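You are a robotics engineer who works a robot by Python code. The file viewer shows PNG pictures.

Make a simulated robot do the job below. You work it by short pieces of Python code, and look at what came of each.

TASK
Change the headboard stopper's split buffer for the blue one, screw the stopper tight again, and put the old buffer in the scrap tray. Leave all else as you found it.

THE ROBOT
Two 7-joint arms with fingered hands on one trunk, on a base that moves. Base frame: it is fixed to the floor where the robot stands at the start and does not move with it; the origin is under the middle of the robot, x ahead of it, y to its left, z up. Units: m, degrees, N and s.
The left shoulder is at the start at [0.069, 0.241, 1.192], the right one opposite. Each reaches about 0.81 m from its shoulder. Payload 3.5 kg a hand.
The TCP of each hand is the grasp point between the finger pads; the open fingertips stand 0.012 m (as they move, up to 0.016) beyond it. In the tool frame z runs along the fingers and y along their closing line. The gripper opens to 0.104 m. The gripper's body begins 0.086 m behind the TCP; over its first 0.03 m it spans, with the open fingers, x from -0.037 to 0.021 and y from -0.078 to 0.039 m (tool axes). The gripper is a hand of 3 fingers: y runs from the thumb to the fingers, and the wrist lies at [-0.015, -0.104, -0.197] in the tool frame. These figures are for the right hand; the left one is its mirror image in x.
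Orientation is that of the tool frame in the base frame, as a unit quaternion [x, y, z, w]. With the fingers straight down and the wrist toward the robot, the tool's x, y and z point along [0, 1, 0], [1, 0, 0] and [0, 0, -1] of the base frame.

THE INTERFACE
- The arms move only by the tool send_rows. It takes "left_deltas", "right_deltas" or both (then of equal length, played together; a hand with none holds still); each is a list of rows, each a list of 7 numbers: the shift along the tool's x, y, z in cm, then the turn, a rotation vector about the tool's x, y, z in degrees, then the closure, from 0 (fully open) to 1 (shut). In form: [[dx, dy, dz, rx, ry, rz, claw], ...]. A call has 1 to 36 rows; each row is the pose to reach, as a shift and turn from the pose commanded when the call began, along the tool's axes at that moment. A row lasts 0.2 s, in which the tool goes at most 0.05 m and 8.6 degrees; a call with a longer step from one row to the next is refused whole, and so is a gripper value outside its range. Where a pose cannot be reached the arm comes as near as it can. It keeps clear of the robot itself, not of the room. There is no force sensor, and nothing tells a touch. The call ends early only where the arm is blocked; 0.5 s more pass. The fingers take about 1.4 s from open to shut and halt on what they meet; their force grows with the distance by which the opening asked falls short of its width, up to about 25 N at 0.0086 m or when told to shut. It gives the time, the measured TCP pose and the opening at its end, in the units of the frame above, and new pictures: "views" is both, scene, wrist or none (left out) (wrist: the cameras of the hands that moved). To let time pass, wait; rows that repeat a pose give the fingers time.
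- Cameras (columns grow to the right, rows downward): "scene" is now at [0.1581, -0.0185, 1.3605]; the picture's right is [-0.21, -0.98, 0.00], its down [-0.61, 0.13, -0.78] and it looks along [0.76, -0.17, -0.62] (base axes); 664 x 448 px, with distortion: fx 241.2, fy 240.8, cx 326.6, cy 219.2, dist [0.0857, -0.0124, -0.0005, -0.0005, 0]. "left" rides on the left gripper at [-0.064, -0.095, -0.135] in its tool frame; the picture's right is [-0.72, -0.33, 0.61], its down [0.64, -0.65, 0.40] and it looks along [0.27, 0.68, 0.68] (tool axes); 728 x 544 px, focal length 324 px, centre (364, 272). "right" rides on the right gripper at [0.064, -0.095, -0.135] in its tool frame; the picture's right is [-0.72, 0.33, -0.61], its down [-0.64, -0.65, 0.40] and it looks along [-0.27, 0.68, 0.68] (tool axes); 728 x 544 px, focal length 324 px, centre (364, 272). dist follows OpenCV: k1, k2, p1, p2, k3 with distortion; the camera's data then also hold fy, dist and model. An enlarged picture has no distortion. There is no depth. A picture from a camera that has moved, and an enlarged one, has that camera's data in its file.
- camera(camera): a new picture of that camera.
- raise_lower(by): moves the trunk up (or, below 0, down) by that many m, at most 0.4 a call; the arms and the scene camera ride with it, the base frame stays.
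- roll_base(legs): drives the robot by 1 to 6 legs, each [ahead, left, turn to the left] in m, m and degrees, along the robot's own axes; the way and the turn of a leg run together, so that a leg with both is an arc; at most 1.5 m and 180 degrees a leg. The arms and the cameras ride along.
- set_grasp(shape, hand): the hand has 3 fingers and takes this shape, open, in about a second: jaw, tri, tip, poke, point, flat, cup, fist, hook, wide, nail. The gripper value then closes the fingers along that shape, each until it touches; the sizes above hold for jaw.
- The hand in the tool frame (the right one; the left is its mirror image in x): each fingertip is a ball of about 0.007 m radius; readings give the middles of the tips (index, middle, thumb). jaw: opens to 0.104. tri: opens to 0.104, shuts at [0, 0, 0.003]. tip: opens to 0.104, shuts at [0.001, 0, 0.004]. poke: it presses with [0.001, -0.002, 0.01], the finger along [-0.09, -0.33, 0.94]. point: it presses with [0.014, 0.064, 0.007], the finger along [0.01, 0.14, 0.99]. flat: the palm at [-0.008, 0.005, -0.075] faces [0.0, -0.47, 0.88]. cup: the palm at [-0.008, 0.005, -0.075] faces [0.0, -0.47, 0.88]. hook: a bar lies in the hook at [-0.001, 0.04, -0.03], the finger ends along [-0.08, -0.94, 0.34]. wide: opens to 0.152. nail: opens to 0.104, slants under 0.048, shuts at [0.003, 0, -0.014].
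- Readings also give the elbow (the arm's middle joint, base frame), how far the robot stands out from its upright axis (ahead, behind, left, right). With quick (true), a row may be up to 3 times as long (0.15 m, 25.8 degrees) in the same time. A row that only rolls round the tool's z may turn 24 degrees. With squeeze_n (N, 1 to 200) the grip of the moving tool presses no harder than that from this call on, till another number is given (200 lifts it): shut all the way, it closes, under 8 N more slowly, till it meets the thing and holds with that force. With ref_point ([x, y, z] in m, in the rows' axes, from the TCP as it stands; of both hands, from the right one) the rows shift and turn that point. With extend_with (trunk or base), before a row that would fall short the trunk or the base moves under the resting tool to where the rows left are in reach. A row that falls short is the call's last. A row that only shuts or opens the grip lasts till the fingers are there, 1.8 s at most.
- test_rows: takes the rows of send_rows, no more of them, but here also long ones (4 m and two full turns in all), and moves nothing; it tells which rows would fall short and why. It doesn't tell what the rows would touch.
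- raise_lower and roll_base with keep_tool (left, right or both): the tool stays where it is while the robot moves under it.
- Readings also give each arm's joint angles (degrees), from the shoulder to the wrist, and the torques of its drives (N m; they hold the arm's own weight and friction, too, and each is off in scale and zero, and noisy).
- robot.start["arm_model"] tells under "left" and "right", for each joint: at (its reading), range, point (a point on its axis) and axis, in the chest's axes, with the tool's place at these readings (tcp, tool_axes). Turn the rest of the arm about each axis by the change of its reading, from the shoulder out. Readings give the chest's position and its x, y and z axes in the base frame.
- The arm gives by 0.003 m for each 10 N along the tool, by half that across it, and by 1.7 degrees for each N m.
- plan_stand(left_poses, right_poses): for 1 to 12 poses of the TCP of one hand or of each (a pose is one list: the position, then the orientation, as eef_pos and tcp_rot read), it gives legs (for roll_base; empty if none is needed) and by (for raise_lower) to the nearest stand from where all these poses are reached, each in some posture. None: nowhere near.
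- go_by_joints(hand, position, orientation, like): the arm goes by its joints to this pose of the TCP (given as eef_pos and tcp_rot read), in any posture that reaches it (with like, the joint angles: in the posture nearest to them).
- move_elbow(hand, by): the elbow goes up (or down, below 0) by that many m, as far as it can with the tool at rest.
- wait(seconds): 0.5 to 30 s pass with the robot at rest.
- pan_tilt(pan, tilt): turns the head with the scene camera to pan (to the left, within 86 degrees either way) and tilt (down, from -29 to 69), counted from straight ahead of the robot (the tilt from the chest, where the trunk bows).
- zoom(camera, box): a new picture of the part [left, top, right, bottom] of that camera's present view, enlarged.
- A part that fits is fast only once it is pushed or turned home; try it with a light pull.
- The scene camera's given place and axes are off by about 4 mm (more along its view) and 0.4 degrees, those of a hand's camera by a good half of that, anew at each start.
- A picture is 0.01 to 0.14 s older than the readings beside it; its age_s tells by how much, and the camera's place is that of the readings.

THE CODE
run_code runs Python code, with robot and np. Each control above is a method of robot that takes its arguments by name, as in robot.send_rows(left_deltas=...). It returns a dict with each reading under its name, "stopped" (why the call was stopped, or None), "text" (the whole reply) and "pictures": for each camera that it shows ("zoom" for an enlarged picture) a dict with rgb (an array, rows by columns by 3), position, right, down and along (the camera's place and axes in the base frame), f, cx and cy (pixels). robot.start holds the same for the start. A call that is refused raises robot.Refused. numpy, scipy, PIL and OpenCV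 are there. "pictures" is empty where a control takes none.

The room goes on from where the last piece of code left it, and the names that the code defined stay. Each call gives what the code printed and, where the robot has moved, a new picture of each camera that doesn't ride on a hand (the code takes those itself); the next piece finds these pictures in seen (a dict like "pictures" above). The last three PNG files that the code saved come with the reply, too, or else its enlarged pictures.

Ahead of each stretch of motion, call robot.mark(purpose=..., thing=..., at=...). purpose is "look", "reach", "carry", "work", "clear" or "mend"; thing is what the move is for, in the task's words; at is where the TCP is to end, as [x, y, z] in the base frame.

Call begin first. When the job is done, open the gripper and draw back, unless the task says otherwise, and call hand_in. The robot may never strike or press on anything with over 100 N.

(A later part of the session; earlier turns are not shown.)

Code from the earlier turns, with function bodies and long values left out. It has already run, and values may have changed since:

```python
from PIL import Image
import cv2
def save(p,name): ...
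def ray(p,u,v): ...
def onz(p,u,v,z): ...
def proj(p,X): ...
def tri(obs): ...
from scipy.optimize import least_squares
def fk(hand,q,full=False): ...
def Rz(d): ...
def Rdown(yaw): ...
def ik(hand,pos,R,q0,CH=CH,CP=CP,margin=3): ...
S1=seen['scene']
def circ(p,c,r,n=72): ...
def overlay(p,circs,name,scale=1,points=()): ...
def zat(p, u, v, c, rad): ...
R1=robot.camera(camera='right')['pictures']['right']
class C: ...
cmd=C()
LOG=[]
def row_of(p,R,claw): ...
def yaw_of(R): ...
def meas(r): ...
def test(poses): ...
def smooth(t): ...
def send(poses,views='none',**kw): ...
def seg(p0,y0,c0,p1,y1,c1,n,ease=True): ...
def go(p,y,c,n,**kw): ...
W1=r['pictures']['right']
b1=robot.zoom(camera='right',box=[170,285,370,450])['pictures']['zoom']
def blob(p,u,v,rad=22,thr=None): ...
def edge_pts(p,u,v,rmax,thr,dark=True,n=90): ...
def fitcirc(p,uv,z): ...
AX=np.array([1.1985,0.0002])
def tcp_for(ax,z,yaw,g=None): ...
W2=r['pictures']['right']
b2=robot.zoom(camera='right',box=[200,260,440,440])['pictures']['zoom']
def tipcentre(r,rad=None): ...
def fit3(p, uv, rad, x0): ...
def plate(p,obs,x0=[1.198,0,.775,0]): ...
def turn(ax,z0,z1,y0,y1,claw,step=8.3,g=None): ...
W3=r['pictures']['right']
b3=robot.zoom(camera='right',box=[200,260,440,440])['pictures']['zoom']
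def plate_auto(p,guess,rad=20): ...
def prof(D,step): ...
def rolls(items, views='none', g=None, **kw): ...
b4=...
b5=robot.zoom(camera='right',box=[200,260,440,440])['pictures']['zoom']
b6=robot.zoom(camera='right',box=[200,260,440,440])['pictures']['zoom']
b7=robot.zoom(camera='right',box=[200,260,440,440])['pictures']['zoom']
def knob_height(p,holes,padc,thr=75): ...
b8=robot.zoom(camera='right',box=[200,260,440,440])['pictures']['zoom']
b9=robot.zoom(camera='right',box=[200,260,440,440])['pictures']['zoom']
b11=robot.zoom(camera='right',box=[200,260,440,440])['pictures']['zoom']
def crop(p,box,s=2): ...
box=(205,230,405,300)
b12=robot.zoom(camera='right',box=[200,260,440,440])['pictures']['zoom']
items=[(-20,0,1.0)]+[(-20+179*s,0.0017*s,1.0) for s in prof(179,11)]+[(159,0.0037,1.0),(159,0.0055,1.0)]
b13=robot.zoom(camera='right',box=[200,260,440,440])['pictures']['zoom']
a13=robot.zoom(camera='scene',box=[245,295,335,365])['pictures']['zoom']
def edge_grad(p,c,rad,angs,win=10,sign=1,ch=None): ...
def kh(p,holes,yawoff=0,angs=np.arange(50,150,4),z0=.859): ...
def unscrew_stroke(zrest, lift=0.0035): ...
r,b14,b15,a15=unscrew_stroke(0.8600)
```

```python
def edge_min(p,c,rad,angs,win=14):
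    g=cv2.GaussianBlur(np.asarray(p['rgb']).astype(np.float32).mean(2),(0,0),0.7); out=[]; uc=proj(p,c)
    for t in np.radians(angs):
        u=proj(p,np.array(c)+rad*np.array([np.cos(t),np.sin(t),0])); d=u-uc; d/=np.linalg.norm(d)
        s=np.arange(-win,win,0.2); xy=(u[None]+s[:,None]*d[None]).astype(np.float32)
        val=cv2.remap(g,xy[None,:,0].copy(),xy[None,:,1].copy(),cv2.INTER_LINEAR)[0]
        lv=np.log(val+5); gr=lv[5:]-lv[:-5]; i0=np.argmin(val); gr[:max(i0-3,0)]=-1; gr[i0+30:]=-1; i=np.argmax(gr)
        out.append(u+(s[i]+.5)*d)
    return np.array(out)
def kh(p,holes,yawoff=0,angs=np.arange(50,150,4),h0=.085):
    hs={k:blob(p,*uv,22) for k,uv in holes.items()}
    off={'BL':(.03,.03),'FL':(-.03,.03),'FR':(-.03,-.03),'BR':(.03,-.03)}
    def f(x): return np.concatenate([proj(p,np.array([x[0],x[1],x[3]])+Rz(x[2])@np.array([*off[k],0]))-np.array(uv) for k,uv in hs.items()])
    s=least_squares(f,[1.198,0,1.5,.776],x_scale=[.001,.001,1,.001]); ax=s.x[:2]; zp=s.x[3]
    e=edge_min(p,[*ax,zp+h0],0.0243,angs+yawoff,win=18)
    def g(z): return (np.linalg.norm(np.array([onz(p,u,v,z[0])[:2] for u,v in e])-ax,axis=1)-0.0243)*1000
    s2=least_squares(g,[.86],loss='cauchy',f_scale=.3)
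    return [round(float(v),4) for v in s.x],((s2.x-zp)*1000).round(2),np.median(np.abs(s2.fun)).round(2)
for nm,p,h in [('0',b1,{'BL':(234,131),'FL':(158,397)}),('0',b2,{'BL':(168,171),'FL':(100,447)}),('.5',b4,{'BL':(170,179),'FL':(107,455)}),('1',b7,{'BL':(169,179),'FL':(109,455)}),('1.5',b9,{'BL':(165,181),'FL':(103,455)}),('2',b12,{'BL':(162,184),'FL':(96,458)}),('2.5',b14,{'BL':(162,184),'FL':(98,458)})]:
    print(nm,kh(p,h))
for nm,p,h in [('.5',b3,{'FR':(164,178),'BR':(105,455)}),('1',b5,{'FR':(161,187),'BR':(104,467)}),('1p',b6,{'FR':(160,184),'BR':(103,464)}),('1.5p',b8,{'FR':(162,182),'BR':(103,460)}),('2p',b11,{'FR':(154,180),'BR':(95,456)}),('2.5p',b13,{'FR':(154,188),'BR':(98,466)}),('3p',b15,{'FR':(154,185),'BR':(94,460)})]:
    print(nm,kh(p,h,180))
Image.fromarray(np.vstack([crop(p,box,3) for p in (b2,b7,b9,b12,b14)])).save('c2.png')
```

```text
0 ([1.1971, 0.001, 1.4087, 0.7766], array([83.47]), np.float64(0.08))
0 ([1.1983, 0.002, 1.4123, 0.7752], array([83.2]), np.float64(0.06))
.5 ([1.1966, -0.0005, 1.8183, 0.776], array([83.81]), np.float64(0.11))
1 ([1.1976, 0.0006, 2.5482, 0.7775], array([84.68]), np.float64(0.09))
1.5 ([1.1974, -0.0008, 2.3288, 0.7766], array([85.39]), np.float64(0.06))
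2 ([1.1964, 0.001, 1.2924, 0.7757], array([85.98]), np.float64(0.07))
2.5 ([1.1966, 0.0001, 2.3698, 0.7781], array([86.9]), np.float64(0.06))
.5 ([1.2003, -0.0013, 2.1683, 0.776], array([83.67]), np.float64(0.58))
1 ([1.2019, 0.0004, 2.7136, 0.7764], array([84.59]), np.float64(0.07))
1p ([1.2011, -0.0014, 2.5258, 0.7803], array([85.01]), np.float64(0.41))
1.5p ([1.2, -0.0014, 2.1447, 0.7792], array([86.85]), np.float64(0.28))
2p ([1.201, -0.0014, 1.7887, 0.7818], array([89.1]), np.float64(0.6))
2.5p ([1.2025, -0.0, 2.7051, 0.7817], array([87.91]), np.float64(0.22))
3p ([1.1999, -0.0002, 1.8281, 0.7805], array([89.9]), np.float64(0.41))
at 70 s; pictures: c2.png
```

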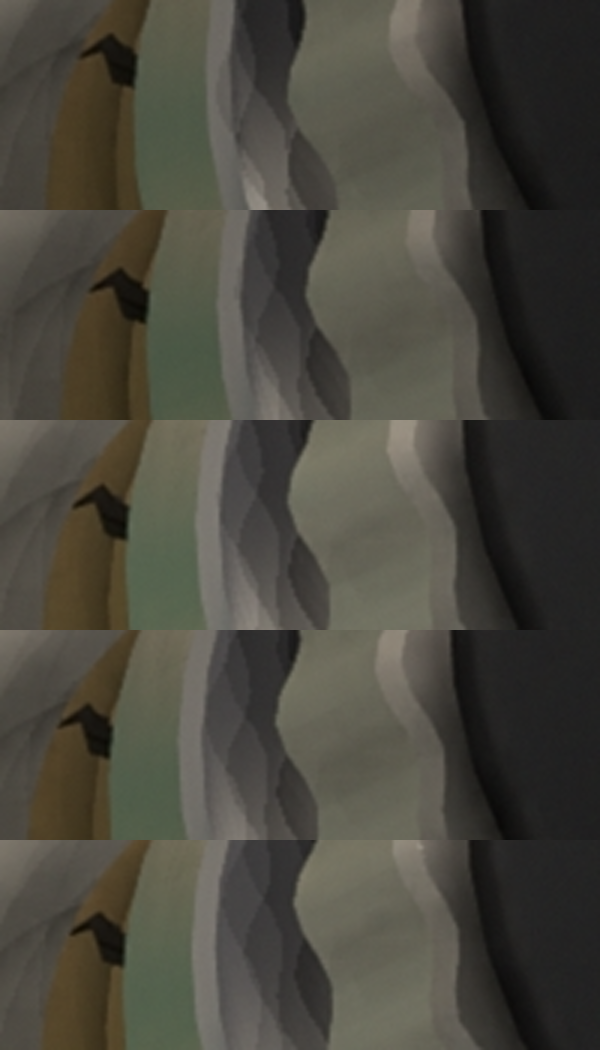

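```python
r,b16,b17,a17=unscrew_stroke(0.8607)
print(kh(b16,{'BL':(162,186),'FL':(98,459)},h0=.087)); print(kh(b17,{'FR':(154,188),'BR':(96,464)},180,h0=.089))
```

```text
t 74.2 cmd [1.1992 0.0021 0.8597] -20.0 | err mm [1.7 0.2 0.7] rot [ 0.13 -0.19 -0.2 ] w 0.0779
  tips [[0.0061, 0.0465, 0.004], [-0.0108, 0.0461, 0.0041], [-0.0004, -0.0471, 0.0027]] q [76.2, 5.9, -92.9, 97.1, 33.4, -101.3, 109.6] tau [10.92, -1.98, 5.53, 1.82, -0.6, -0.16, 0.05]
t 79.4 cmd [ 1.1978 -0.0017  0.8648] 159.0 | err mm [ 1.7  1.9 -1.3] rot [ 0.19  0.13 -0.03] w 0.0424
  tips [[0.0058, 0.0291, 0.0039], [-0.0113, 0.0296, 0.0034], [0.0009, -0.0318, 0.0027]] q [84.3, -4.9, -93.1, 39.1, 116.5, -94.4, -116.0] tau [15.03, -1.35, 3.89, 0.31, 0.67, -0.54, 0.03]
([1.1963, 0.0013, 0.4155, 0.7777], array([87.81]), np.float64(0.13))
([1.2009, -0.0021, 3.0014, 0.7784], array([90.14]), np.float64(0.16))
at 79 s; pictures: scene, bb.png, aa.png
```

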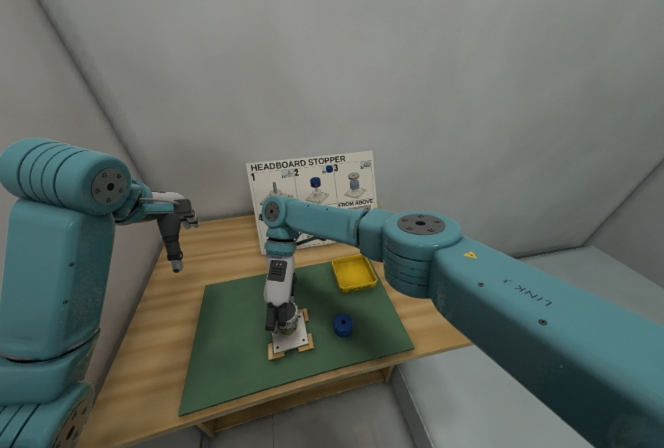

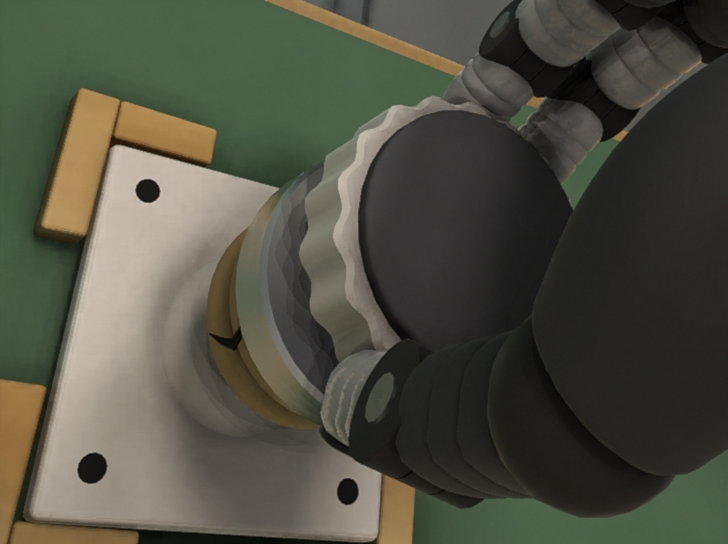

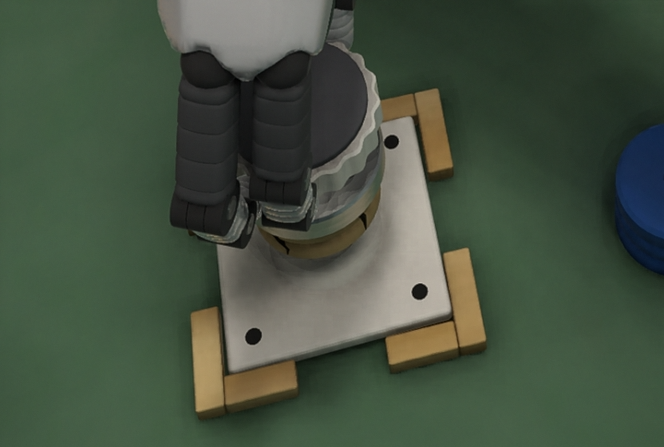

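```python
r,b18,b19,a19=unscrew_stroke(0.8614)
print(kh(b18,{'BL':(162,186),'FL':(98,461)},h0=.088)); print(kh(b19,{'FR':(150,190),'BR':(94,466)},180,h0=.091))
```

```text
t 84.1 cmd [1.1992 0.0021 0.8604] -20.0 | err mm [ 0.7  1.2 -0.2] rot [-0.13  0.19 -0.2 ] w 0.0794
  tips [[0.0059, 0.0463, 0.0044], [-0.0114, 0.0458, 0.0039], [-0.0001, -0.0463, 0.0029]] q [79.0, 5.5, -95.7, 97.0, 36.4, -99.9, 111.9] tau [12.22, -1.13, 5.26, 1.65, -0.42, -0.17, 0.01]
t 89.2 cmd [ 1.1978 -0.0017  0.8655] 159.0 | err mm [ 1.1  1.3 -0.3] rot [ 0.22 -0.12  0.06] w 0.0425
  tips [[0.0055, 0.0299, 0.0038], [-0.0108, 0.0302, 0.0034], [-0.0002, -0.0318, 0.0031]] q [85.3, -4.9, -95.8, 39.4, 119.1, -93.3, -116.4] tau [14.27, -1.73, 3.68, 0.45, 0.72, -0.43, 0.06]
([1.1977, -0.0001, 2.7789, 0.7765], array([88.3]), np.float64(0.07))
([1.201, -0.0005, 2.0993, 0.7801], array([91.61]), np.float64(0.52))
at 89 s; pictures: scene, bb.png, aa.png
```

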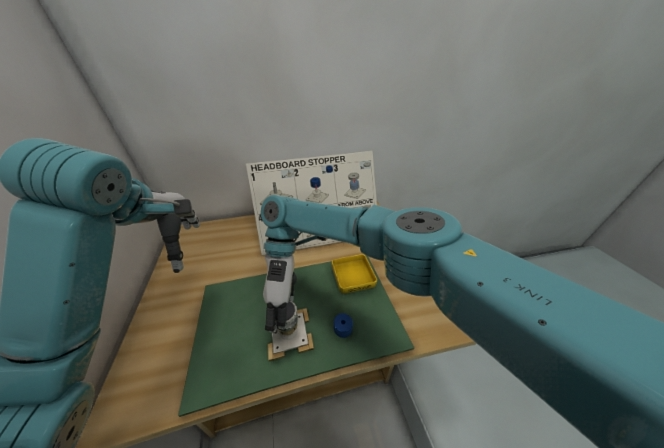

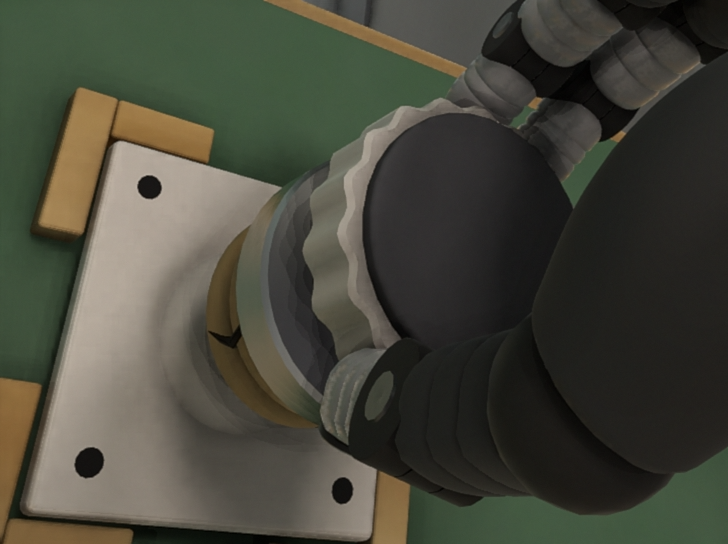

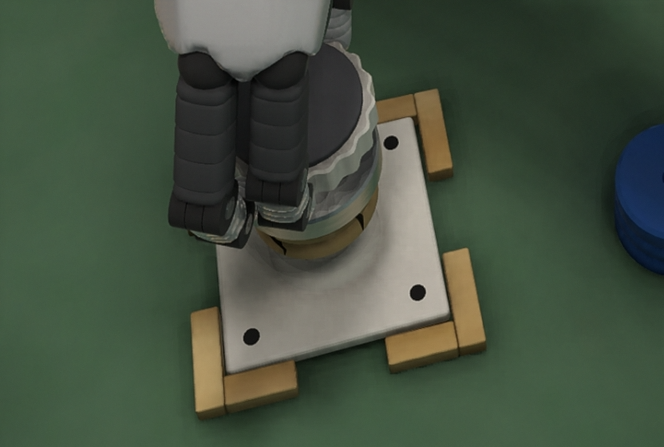

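```python
r,b20,b21,a21=unscrew_stroke(0.8621)
print(kh(b20,{'BL':(160,187),'FL':(96,461)},h0=.089)); print(kh(b21,{'FR':(149,190),'BR':(92,466)},180,h0=.092))
```

```text
t 93.8 cmd [1.1992 0.0021 0.8611] -20.0 | err mm [ 0.8  0.8 -0.9] rot [-0.16  0.03 -0.2 ] w 0.0763
  tips [[0.0057, 0.0458, 0.0042], [-0.0113, 0.0459, 0.0037], [-0.0001, -0.0473, 0.0034]] q [76.1, 5.8, -92.9, 97.0, 33.3, -101.5, 109.4] tau [11.13, -1.86, 5.51, 1.54, -0.54, -0.19, 0.08]
t 99.0 cmd [ 1.1978 -0.0017  0.8662] 159.0 | err mm [ 1.2  1.  -0.1] rot [ 0.06 -0.09  0.06] w 0.0441
  tips [[0.0072, 0.0314, 0.0041], [-0.011, 0.0322, 0.0033], [0.0009, -0.0316, 0.0026]] q [84.4, -5.0, -92.8, 39.2, 116.2, -94.6, -116.1] tau [14.4, -0.94, 3.47, 0.77, 0.43, -0.2, 0.1]
([1.1972, 0.0019, 1.9979, 0.7757], array([89.2]), np.float64(0.05))
([1.2009, -0.0015, 2.5053, 0.7769], array([97.05]), np.float64(0.2))
at 99 s; pictures: scene, bb.png, aa.png
```

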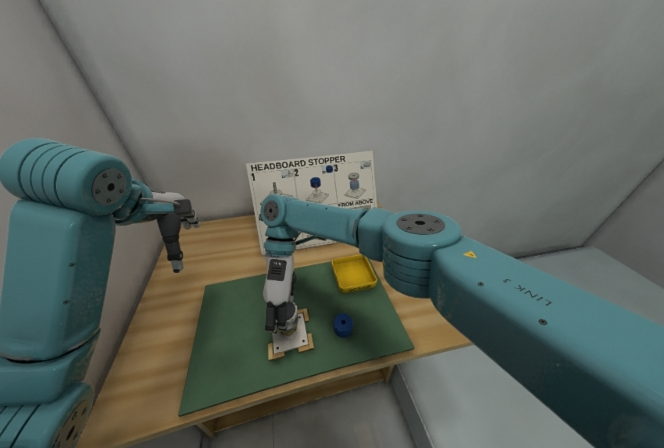

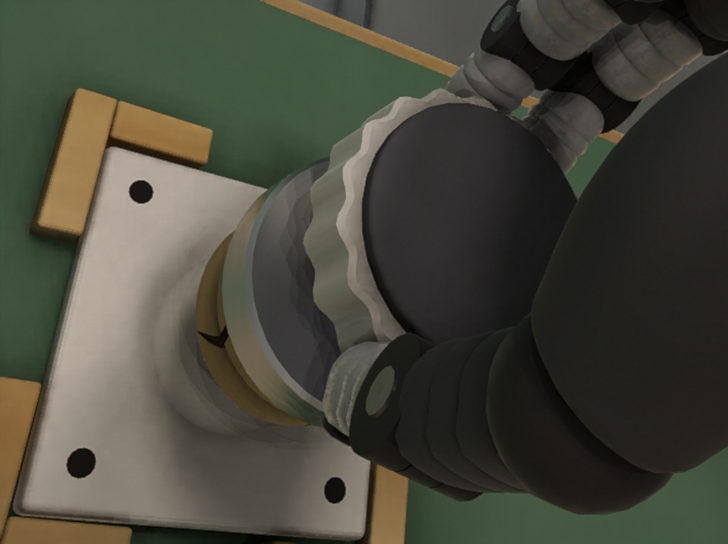

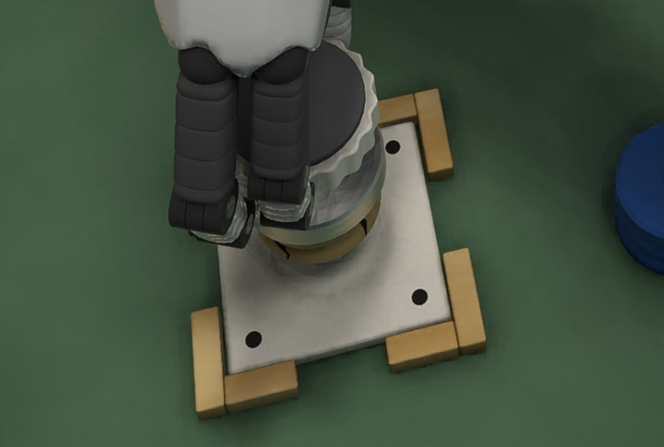

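```python
def fit_circle3(obs,x0,fix={}):
    # obs: list of (picture, uv array); x=[cx,cy,z,r]
    names=['x','y','z','r']; free=[i for i in range(4) if names[i] not in fix]
    def full(v):
        x=np.array(x0,float); x[free]=v
        for k,val in fix.items(): x[names.index(k)]=val
        return x
    def f(v):
        x=full(v); return np.concatenate([(np.linalg.norm(np.array([onz(p,u,w,x[2])[:2] for u,w in uv])-x[:2],axis=1)-x[3])*1000 for p,uv in obs])
    s=least_squares(f,np.array(x0)[free],loss='cauchy',f_scale=.15,x_scale=1e-3); return full(s.x).round(4),np.median(np.abs(s.fun)).round(2)
def showpts(p,uv,name,s=1):
    im=np.ascontiguousarray(np.asarray(p['rgb']).astype(np.uint8))
    for u,v in uv: cv2.circle(im,(int(round(u)),int(round(v))),1,(255,0,0),-1)
    Image.fromarray(im).save(name)
# blue hole from hand camera at two opposite sides
Wn=robot.camera(camera='right')['pictures']['right']
u=proj(Wn,[1.179,-0.131,0.80]); zb=robot.zoom(camera='right',box=[0,int(u[1]-60),160,int(u[1]+70)])['pictures']['zoom']; save(zb,'zb.png')
print('blue',blob(W2,441,422,10),blob(W3,66,266,22), tri([(W2,*blob(W2,441,422,10)),(W3,*blob(W3,66,266,22))]))
print('blue',tri([(W2,*blob(W2,441,422,10)),(W3,*blob(W3,66,266,22)),(R1,*blob(R1,22,358,18))]))
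print('mat corners',tri([(W1,49,66),(S1,206,285)]),tri([(W1,484,521),(S1,413,348)]),tri([(W2,525,533),(S1,413,348)]))
print('mat by hand cam',tri([(W1,484,521),(W2,525,533)]),tri([(W1,49,66),(W2,50,26)]))
e=edge_grad(b21,[1.1995,0.0005,0.872],0.0243,np.r_[np.arange(100,325,4)],win=10)
showpts(b21,e,'o.png'); print(fit_circle3([(b21,e)],[1.2,0,.872,.0243],fix={'r':.0243}), meas(r)[0])
```

```text
blue (np.float64(439.5056179775281), np.float64(421.07865168539325)) (np.float64(66.02658486707567), np.float64(266.5112474437628)) (array([ 1.18223407, -0.13329357,  0.79450917]), [np.float64(0.0004680675197948389), np.float64(0.00046806751979480926)])
blue (array([ 1.18137612, -0.13118063,  0.796264  ]), [np.float64(0.0007990572956587502), np.float64(0.002353559635573816), np.float64(0.002600497243704104)])
mat corners (array([1.36810959, 0.20858687, 0.79199048]), [np.float64(0.0031270296370665912), np.float64(0.003127029637066499)]) (array([ 1.10389599, -0.28247733,  0.76661922]), [np.float64(0.0001833804492845306), np.float64(0.00018338044928475965)]) (array([ 1.10473119, -0.28317624,  0.76542745]), [np.float64(0.0005827124027753463), np.float64(0.0005827124027755073)])
mat by hand cam (array([ 1.10424207, -0.28891161,  0.76229747]), [np.float64(0.0005765728287154316), np.float64(0.0005765728287150586)]) (array([1.3915633 , 0.22463573, 0.76660082]), [np.float64(0.0005497319105656731), np.float64(0.0005497319105658414)])
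(array([ 1.2026, -0.0022,  0.8759,  0.0243]), np.float64(0.14)) [ 1.199e+00 -7.000e-04  8.661e-01]
at 99 s; pictures: zb.png, o.png
```

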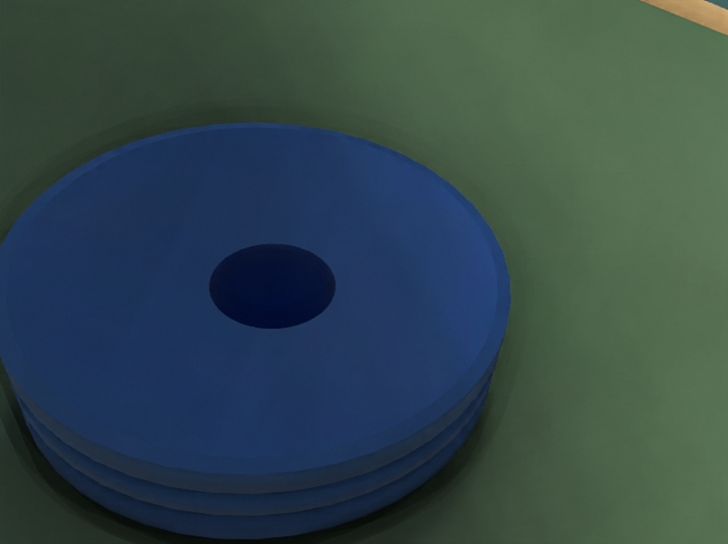

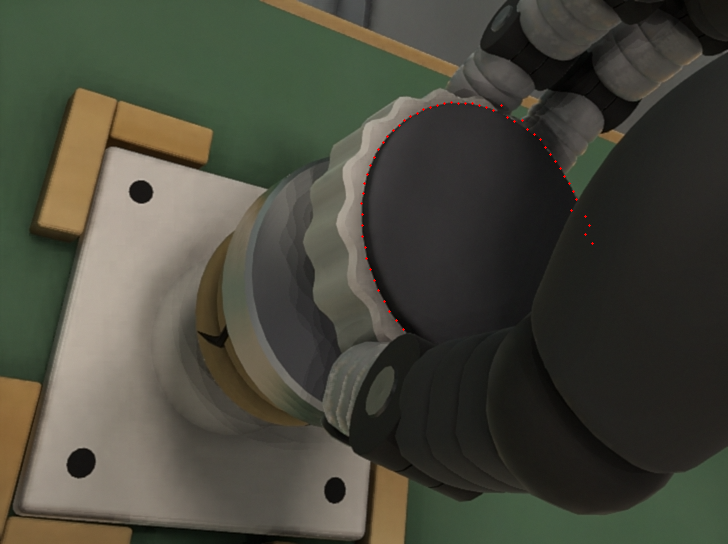

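```python
def path(wps,n,claws=None):
    # smooth spline through waypoints [(p,yaw)], eased in time
    from scipy.interpolate import PchipInterpolator
    P=np.array([np.r_[cmd.p,cmd.yaw]]+[np.r_[p,y] for p,y in wps])
    d=np.sqrt(np.linalg.norm(np.diff(P[:,:3],axis=0),axis=1)+1e-4*np.abs(np.diff(P[:,3]))); u=np.r_[0,np.cumsum(d)]/d.sum()
    f=PchipInterpolator(u,P); cl=np.array([cmd.claw]+(claws if claws is not None else [cmd.claw]*len(wps)))
    while True:
        t=np.arange(1,n+1)/n; s=0.5*t+0.5*smooth(t); Q=f(s); Q0=np.vstack([P[:1],Q])
        if np.linalg.norm(np.diff(Q0[:,:3],axis=0),axis=1).max()<0.045 and np.abs(np.diff(Q0[:,3])).max()<8.4: break
        n+=1
    return [(q[:3],Rdown(q[3]),float(np.interp(si,u,cl))) for q,si in zip(Q,s)]
def fly(wps,n,claws=None,extra=[],**kw):
    ps=path(wps,n,claws); ps+= [(ps[-1][0],ps[-1][1],c) for c in extra]
    r=send(ps,**kw); cmd.yaw=wps[-1][1]; return r
KP=np.array([1.195,-0.235])
pk=tcp_for(KP,0.7885,120)
wps=[(cmd.p+[0,0,0.022],159),(np.array([1.197,-0.05,0.897]),152),(np.array([pk[0],pk[1]+0.015,0.85]),124),(pk+[0,0,0.018],120),(pk,120)]
t=test(wps)
robot.mark(purpose='carry',thing='stopper knob',at=list(pk))
r=fly(wps,17,views='wrist')
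W6=r['pictures']['right']; save(W6,'W6.png')
b22=robot.zoom(camera='right',box=[200,260,440,440])['pictures']['zoom']; save(b22,'b22.png')
a22=robot.zoom(camera='scene',box=[245,295,335,365])['pictures']['zoom']; save(a22,'a22.png')
```

```text
every row is in reach
right fingertips at the last pose, as now bent (base frame): [[1.172, -0.212, 0.785], [1.187, -0.202, 0.786], [1.209, -0.263, 0.786]]
t 102.8 cmd [ 1.1933 -0.236   0.7885] 120.0 | err mm [ 1.8 -1.1  0.9] rot [-0.03  0.11  0.13] w 0.044
  tips [[0.0072, 0.0314, 0.0041], [-0.011, 0.0322, 0.0033], [0.0009, -0.0299, 0.003]] q [75.4, 40.7, -93.0, 69.6, 118.9, -71.7, -102.9] tau [11.48, 2.11, 4.7, 0.57, 0.51, -0.1, -0.02]
at 103 s; pictures: scene, W6.png, b22.png, a22.png
```

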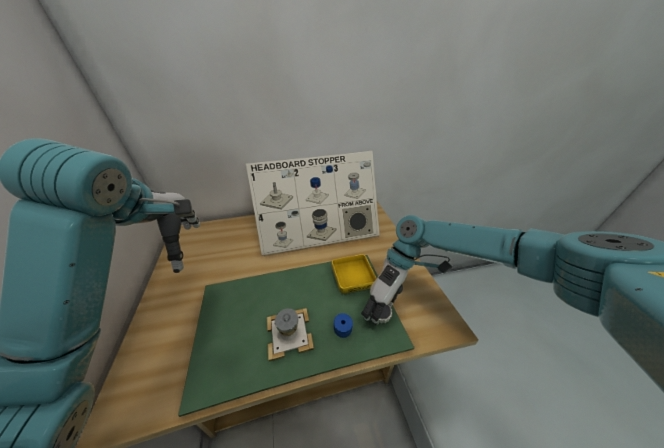

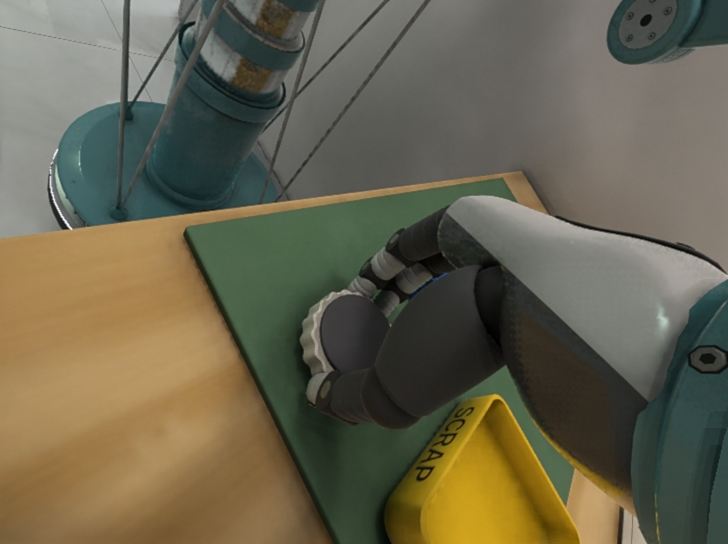

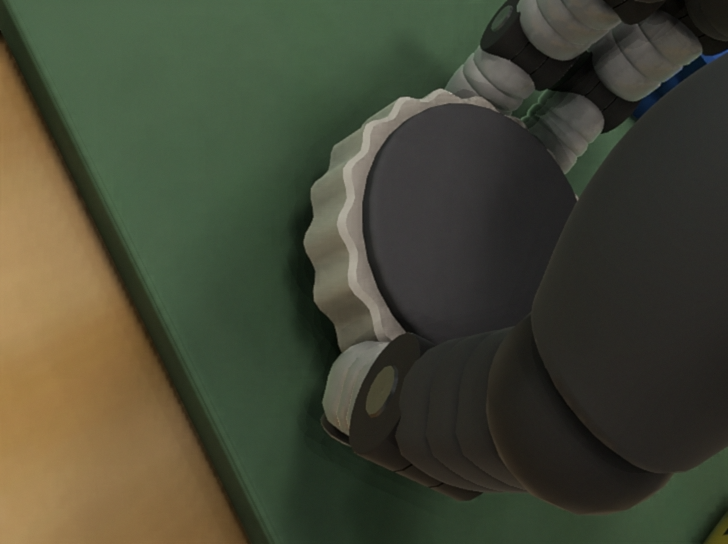

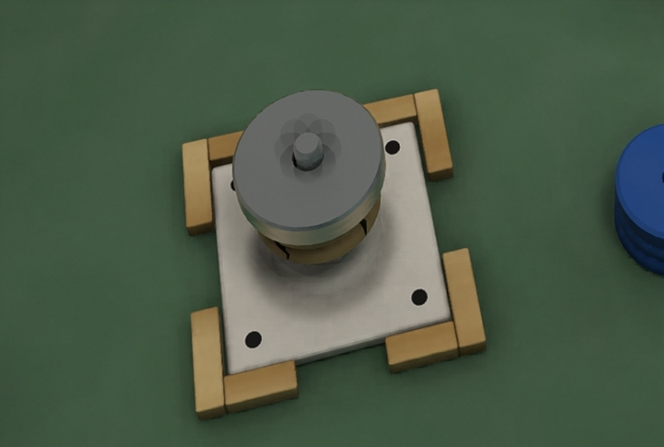

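```python
zc=robot.zoom(camera='right',box=[156,205,216,250])['pictures']['zoom']; save(zc,'zc.png')
sc=robot.zoom(camera='scene',box=[350,295,430,360])['pictures']['zoom']; save(sc,'sc.png')
Image.fromarray(np.hstack([crop(W1,(464,500,504,540),8),crop(W2,(505,504,545,544),8)])).save('c1.png')
```

```text
at 103 s; pictures: zc.png, sc.png, c1.png
```

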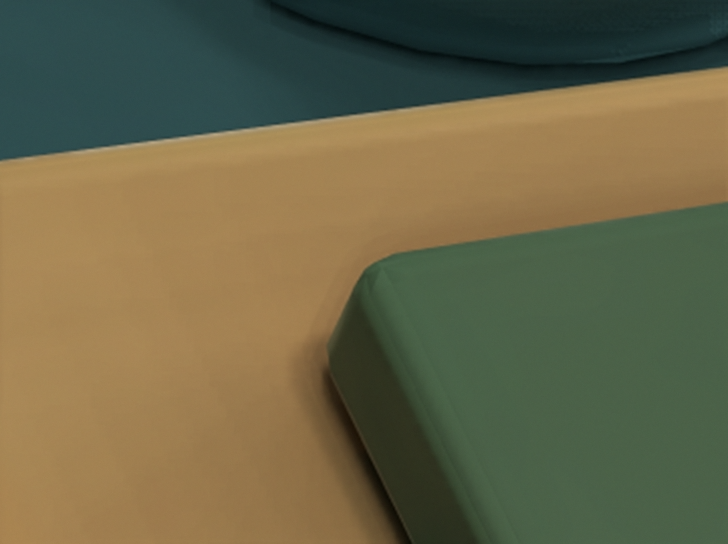

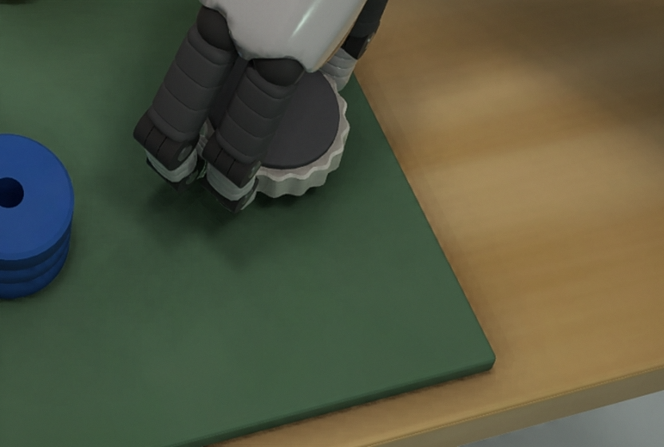

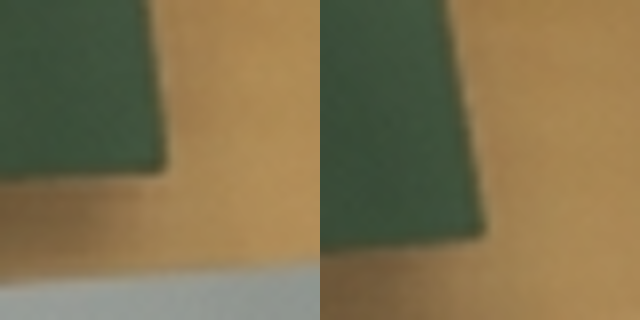

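```python
oW1=(W1,464+166/8-.5,500+173/8-.5); oW2=(W2,505+(486-320)/8-.5,504+237/8-.5)
print(tri([(zc,375,259),oW1]),tri([(zc,375,259),oW2]),tri([(zc,375,259),(sc,495,358)]))
# washer top / spindle top from the scene picture, on the plate's axis
x,_=plate_auto(a22,{'FL':(253,339),'FR':(419,297),'BR':(392,147)},12); print(x)
def z_on_axis(p,u,v,ax):
    o,d=ray(p,u,v); t=((np.array(ax[:2])-o[:2])@d[:2])/(d[:2]@d[:2]); X=o+t*d; return X.round(4)
print('spindle top',z_on_axis(a22,308,145,x)-[0,0,x[2]])
e=edge_pts(a22,309,160,100,0) if False else None
for z in (0.829,0.832,0.835):
    A=onz(a22,309,90.5,z);B=onz(a22,309,231,z); L=onz(a22,233,163,z); Rr=onz(a22,384.5,158,z); print(z,((A+B)/2).round(4),np.linalg.norm(L-Rr).round(4))
print('spindle dia',np.linalg.norm(onz(a22,293.5,150,.84)-onz(a22,323,148,.84)))
```

```text
(array([ 1.10466251, -0.28219914,  0.7668509 ]), [np.float64(0.0007577919924062511), np.float64(0.0007577919924066943)]) (array([ 1.10530934, -0.28207504,  0.76665161]), [np.float64(7.267741965091025e-05), np.float64(7.267741965111451e-05)]) (array([ 1.10514285, -0.28370509,  0.76818794]), [np.float64(0.001410831948928369), np.float64(0.0014108319489284414)])
[ 1.1979 -0.0038  0.7733  2.1192]
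spindle top [ 1.1979 -0.0039  0.0659]
0.829 [ 1.1989 -0.0033  0.829 ] 0.0532
0.832 [ 1.1971 -0.0034  0.832 ] 0.0529
0.835 [ 1.1954 -0.0036  0.835 ] 0.0526
spindle dia 0.010178205489771686
at 103 s; pictures: none, as the robot has not moved
```

```python
robot.mark(purpose='carry',thing='stopper knob',at=list(cmd.p-[0,0,0.0015]))
p=cmd.p-[0,0,0.0015]
r=send([(p,cmd.R,1.0),(p,cmd.R,0.28)],views='wrist')
b23=robot.zoom(camera='right',box=[200,260,440,440])['pictures']['zoom']; save(b23,'b23.png')
sc2=robot.zoom(camera='scene',box=[350,295,430,360])['pictures']['zoom']; save(sc2,'sc2.png')
```

```text
t 104.3 cmd [ 1.1933 -0.236   0.787 ] 120.0 | err mm [ 2.  -1.3 -0.1] rot [-0.03  0.11  0.13] w 0.0755
  tips [[0.0051, 0.0446, 0.0041], [-0.0108, 0.0443, 0.0044], [-0.0002, -0.0464, 0.0032]] q [75.2, 40.6, -93.0, 69.4, 118.8, -71.6, -103.0] tau [12.12, 1.36, 4.65, 0.74, 0.58, -0.15, 0.06]
at 104 s; pictures: scene, b23.png, sc2.png
```

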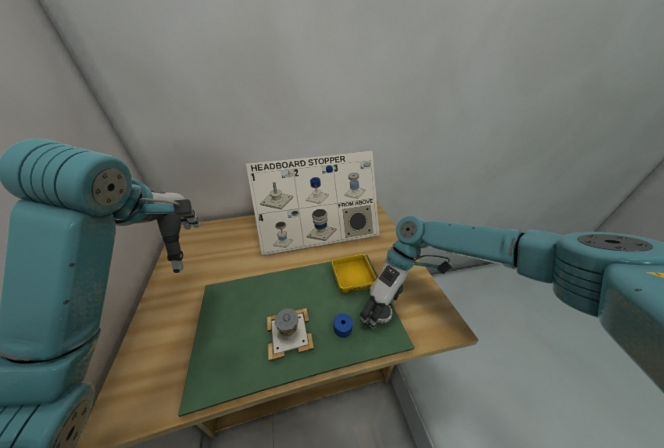

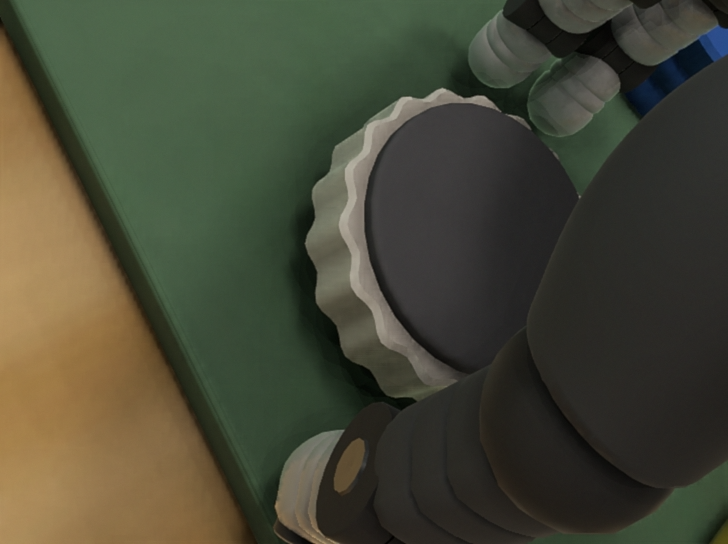

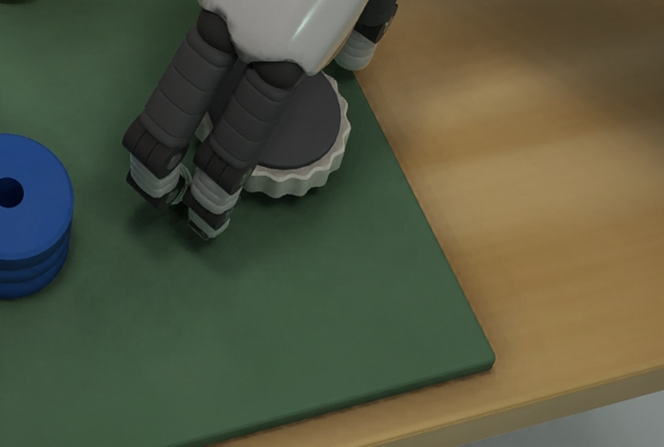

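```python
robot.mark(purpose='reach',thing='washer',at=list(tcp_for(AX,0.832,100)))
ph=tcp_for(AX,0.858,100)
wps=[(cmd.p+[0,0,0.028],120),(np.array([1.195,-0.17,0.862]),113),(np.array([1.196,-0.05,0.875]),103),(ph,100)]
r=fly(wps,12,views='wrist')
W7=r['pictures']['right']; save(W7,'W7.png')
b24=robot.zoom(camera='right',box=[180,270,420,450])['pictures']['zoom']; save(b24,'b24.png')
a24=robot.zoom(camera='scene',box=[245,295,335,365])['pictures']['zoom']; save(a24,'a24.png')
```

```text
t 107.3 cmd [ 1.1965e+00 -1.0000e-04  8.5800e-01] 100.0 | err mm [ 1.   0.2 -0.4] rot [-0.03  0.34 -0.13] w 0.0759
  tips [[0.0051, 0.0446, 0.0041], [-0.0108, 0.0443, 0.0044], [-0.0002, -0.0464, 0.0032]] q [85.3, 19.8, -97.9, 81.1, 108.5, -49.1, -50.1] tau [13.35, 0.03, 5.59, 0.77, 0.32, 0.42, 0.07]
at 107 s; pictures: scene, W7.png, b24.png, a24.png
```

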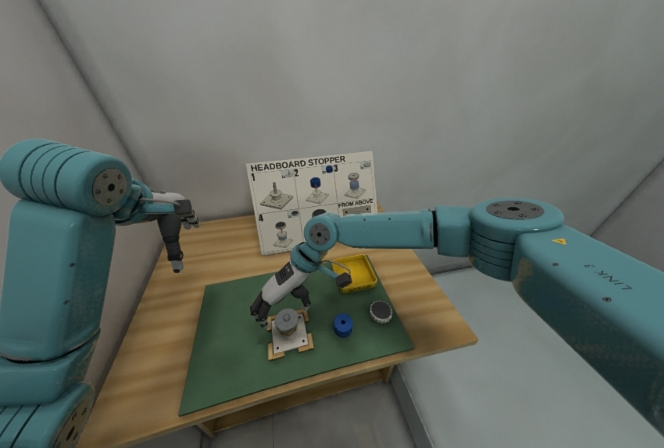

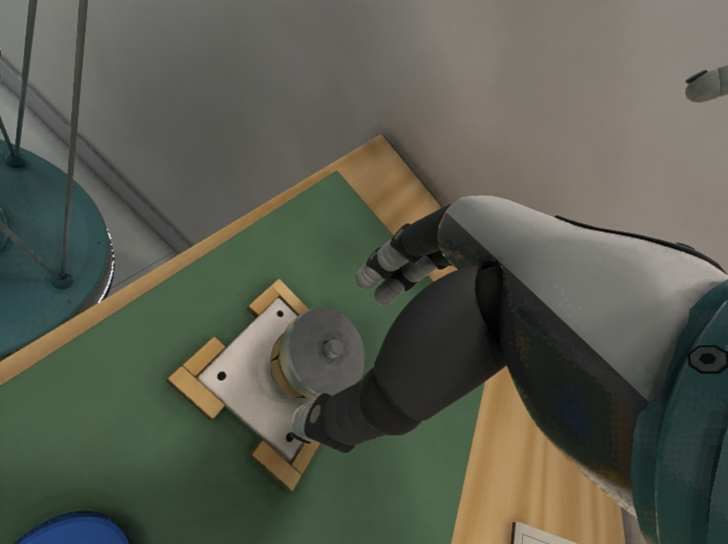

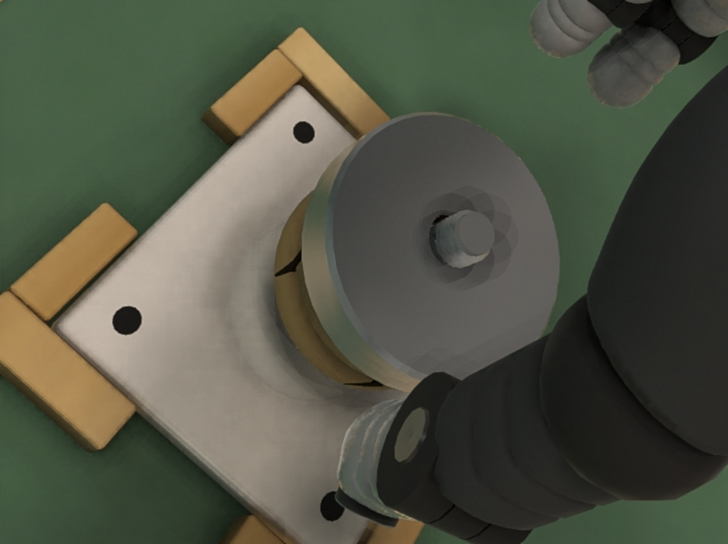

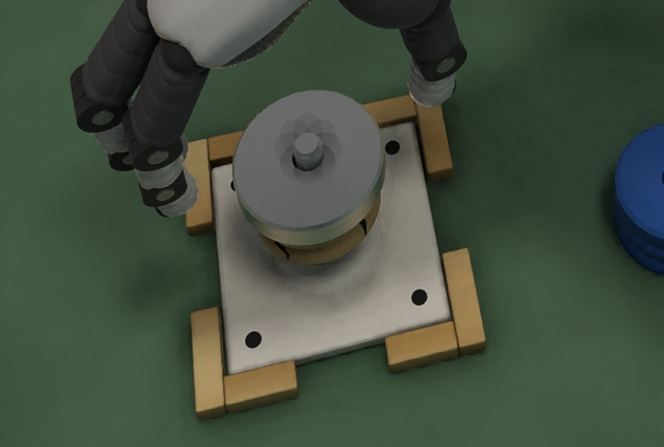

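```python
OFF={'BL':(.03,.03),'FL':(-.03,.03),'FR':(-.03,-.03),'BR':(.03,-.03)}
def reg(p,holes,rad=22,z=None,yaw=None,raw=False):
    hs=holes if raw else {k:blob(p,*uv,rad) for k,uv in holes.items()}
    def un(x): return (x[0],x[1],x[2] if z is None else z,x[3] if yaw is None else yaw)
    def f(x):
        a=un(x); return np.r_[np.concatenate([proj(p,np.array(a[:3])+Rz(a[3])@np.array([*OFF[k],0]))-np.array(uv) for k,uv in hs.items()]),1e-3*(x[2]-.776),1e-3*(x[3]-2)]
    s=least_squares(f,[1.198,0,.776,2],x_scale=[.001,.001,.001,1]); a=un(s.x)
    q=dict(p); q['position']=np.array(p['position'])-np.array(a[:3])
    return q,np.round(a,4),np.abs(s.fun).max().round(2)
qb,xb,eb_=reg(b24,{'FL':(304,132),'FR':(127,320)}); qa,xa,ea_=reg(a24,{'FL':(253,339),'FR':(419,297),'BR':(392,147)},12)
print(xb,eb_,xa,ea_,proj(qb,Rz(xb[3])@np.array([.03,-.03,0])))
print('spindle top',tri([(qb,473,232),(qa,308,145.5)]))
e1=edge_grad(qb,[0,0,.057],0.0265,np.arange(20,170,4),win=14,sign=1,ch=lambda im:im[...,1]-im[...,0]*.5-im[...,2]*.5)
e2=edge_grad(qa,[0,0,.057],0.0265,np.r_[np.arange(-25,25,3)],win=8,sign=1,ch=lambda im:im[...,1]-im[...,0]*.5-im[...,2]*.5)
e3=edge_grad(qb,[0,0,.057],0.0265,np.arange(205,290,4),win=9,sign=1)
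e4=edge_grad(qa,[0,0,.057],0.0265,np.arange(120,240,4),win=6,sign=1)
print(fit_circle3([(qb,np.vstack([e1,e3])),(qa,np.vstack([e2,e4]))],[0,0,.057,.0265]))
showpts(qb,np.vstack([e1,e3]),'o.png'); showpts(qa,np.vstack([e2,e4]),'o2.png')
for nm,uv,rad in [('wash bottom',(304,255),.0265),('wash top',(325,240),.0265),('buffer low rib',(275,275),.0225)]:
    print(nm,zat(qb,*uv,[0,0],rad))
```

```text
[ 1.1991e+00 -1.8000e-03  7.7530e-01  1.8157e+00] 0.0 [ 1.198  -0.0039  0.7731  2.0992] 0.05 [331.81234298 505.1707706 ]
spindle top (array([-6.54351920e-04, -6.25522922e-05,  6.69576739e-02]), [np.float64(0.00020868857284012677), np.float64(0.00020868857284017656)])
(array([-0.0004,  0.0008,  0.0584,  0.0264]), np.float64(0.13))
wash bottom 0.05452093992622875
wash top 0.06343622613652317
buffer low rib 0.03301150929975144
at 107 s; pictures: o.png, o2.png
```

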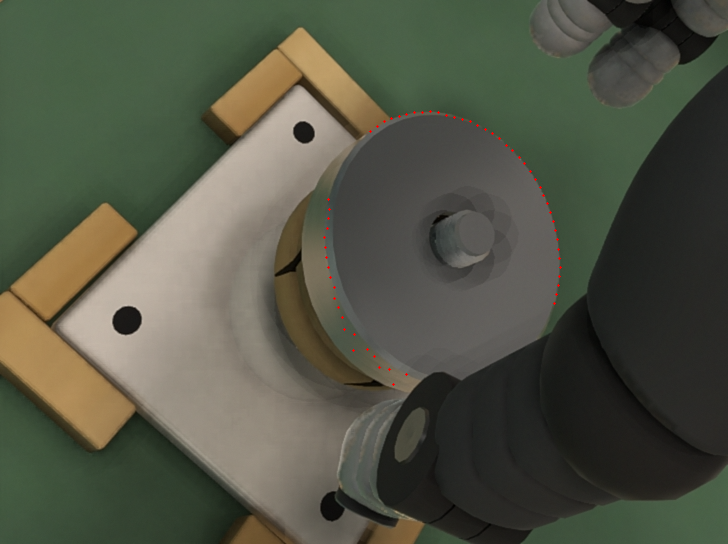

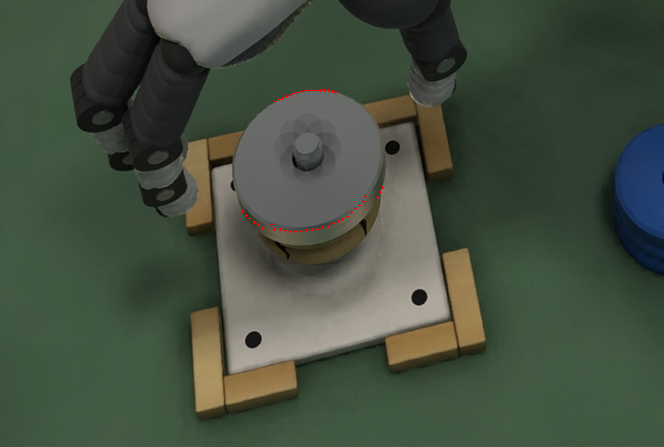

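```python
E=np.array([np.array(r_['right_eef_pos'])-p_ for p_,R_,r_ in LOG]); print(E.mean(0),E.std(0))
cmd.p=cmd.p+np.array([0.0012,0.0004,-0.0004])
AX=np.array([1.199,-0.0002])
pw=tcp_for(AX,0.834,100)
robot.mark(purpose='reach',thing='washer',at=list(pw))
r=fly([(pw,100)],4,claws=[0.32],extra=[1.0],views='wrist',squeeze_n=14)
b25=robot.zoom(camera='right',box=[180,270,420,450])['pictures']['zoom']; save(b25,'b25.png')
a25=robot.zoom(camera='scene',box=[245,295,335,365])['pictures']['zoom']; save(a25,'a25.png')
print(tipcentre(r))
```

```text
[ 0.00120256  0.00032382 -0.00035417] [0.00079703 0.00079122 0.00088269]
t 109.8 cmd [ 1.197e+00 -5.000e-04  8.340e-01] 100.0 | err mm [ 0.3  1.7 -0.3] rot [-0.02  0.23 -0.13] w 0.0454
  tips [[0.0064, 0.0279, 0.0039], [-0.0117, 0.0276, 0.0038], [-0.0004, -0.0329, 0.003]] q [82.4, 18.9, -98.0, 78.6, 107.6, -48.0, -52.4] tau [12.49, 0.2, 5.82, 0.69, 0.4, 0.29, 0.01]
[-0.00215818 -0.0019231   0.03102676]
at 110 s; pictures: scene, b25.png, a25.png
```

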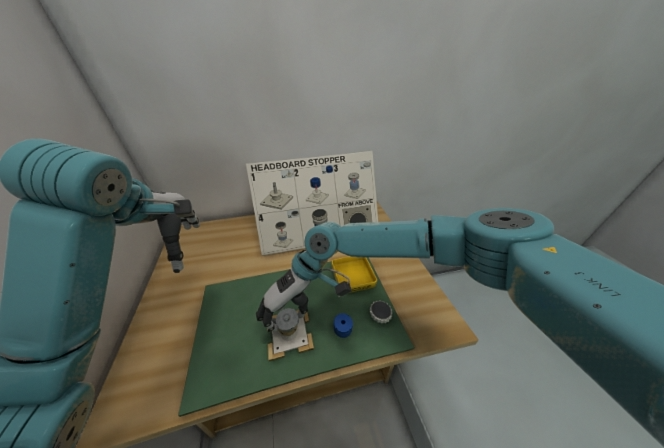

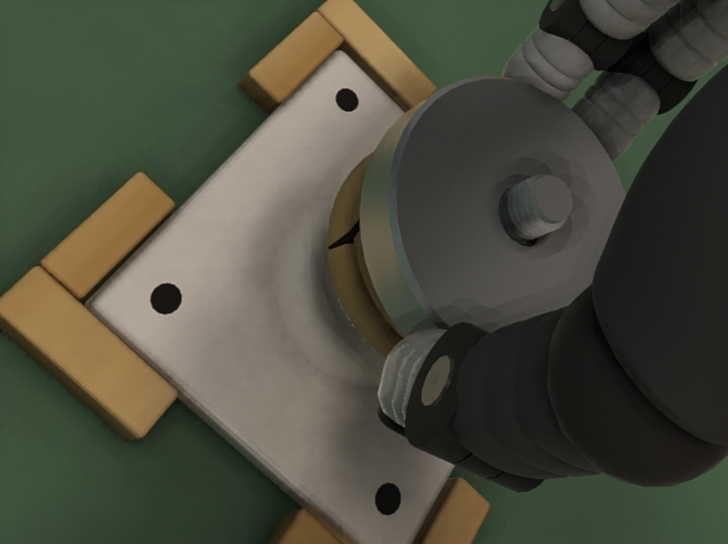

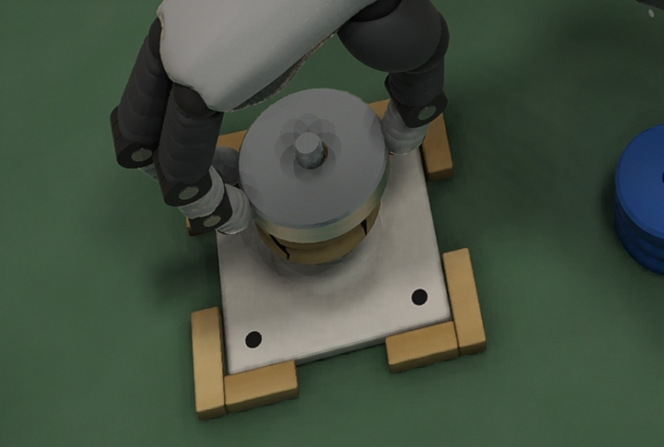

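```python
WP=np.array([1.292,-0.078]); GW=np.array([-0.002,-0.0019,0])
robot.mark(purpose='carry',thing='washer',at=list(tcp_for(WP,0.779,100,GW)))
r=fly([(cmd.p+[0,0.0005,0.004],100),(cmd.p+[0,0.0005,0.028],100)],6,views='wrist')
b26=robot.zoom(camera='right',box=[180,270,420,450])['pictures']['zoom']; save(b26,'b26.png')
a26=robot.zoom(camera='scene',box=[245,285,335,355])['pictures']['zoom']; save(a26,'a26.png')
```

```text
t 111.4 cmd [ 1.197 -0.     0.862] 100.0 | err mm [ 1.1 -0.3  0.2] rot [-0.02  0.23 -0.13] w 0.0429
  tips [[0.0064, 0.0279, 0.0039], [-0.0115, 0.0265, 0.0036], [-0.0004, -0.0329, 0.003]] q [86.4, 20.3, -98.4, 82.3, 109.0, -48.9, -49.5] tau [13.31, 0.12, 5.91, 0.82, 0.45, 0.26, 0.09]
at 111 s; pictures: scene, b26.png, a26.png
```

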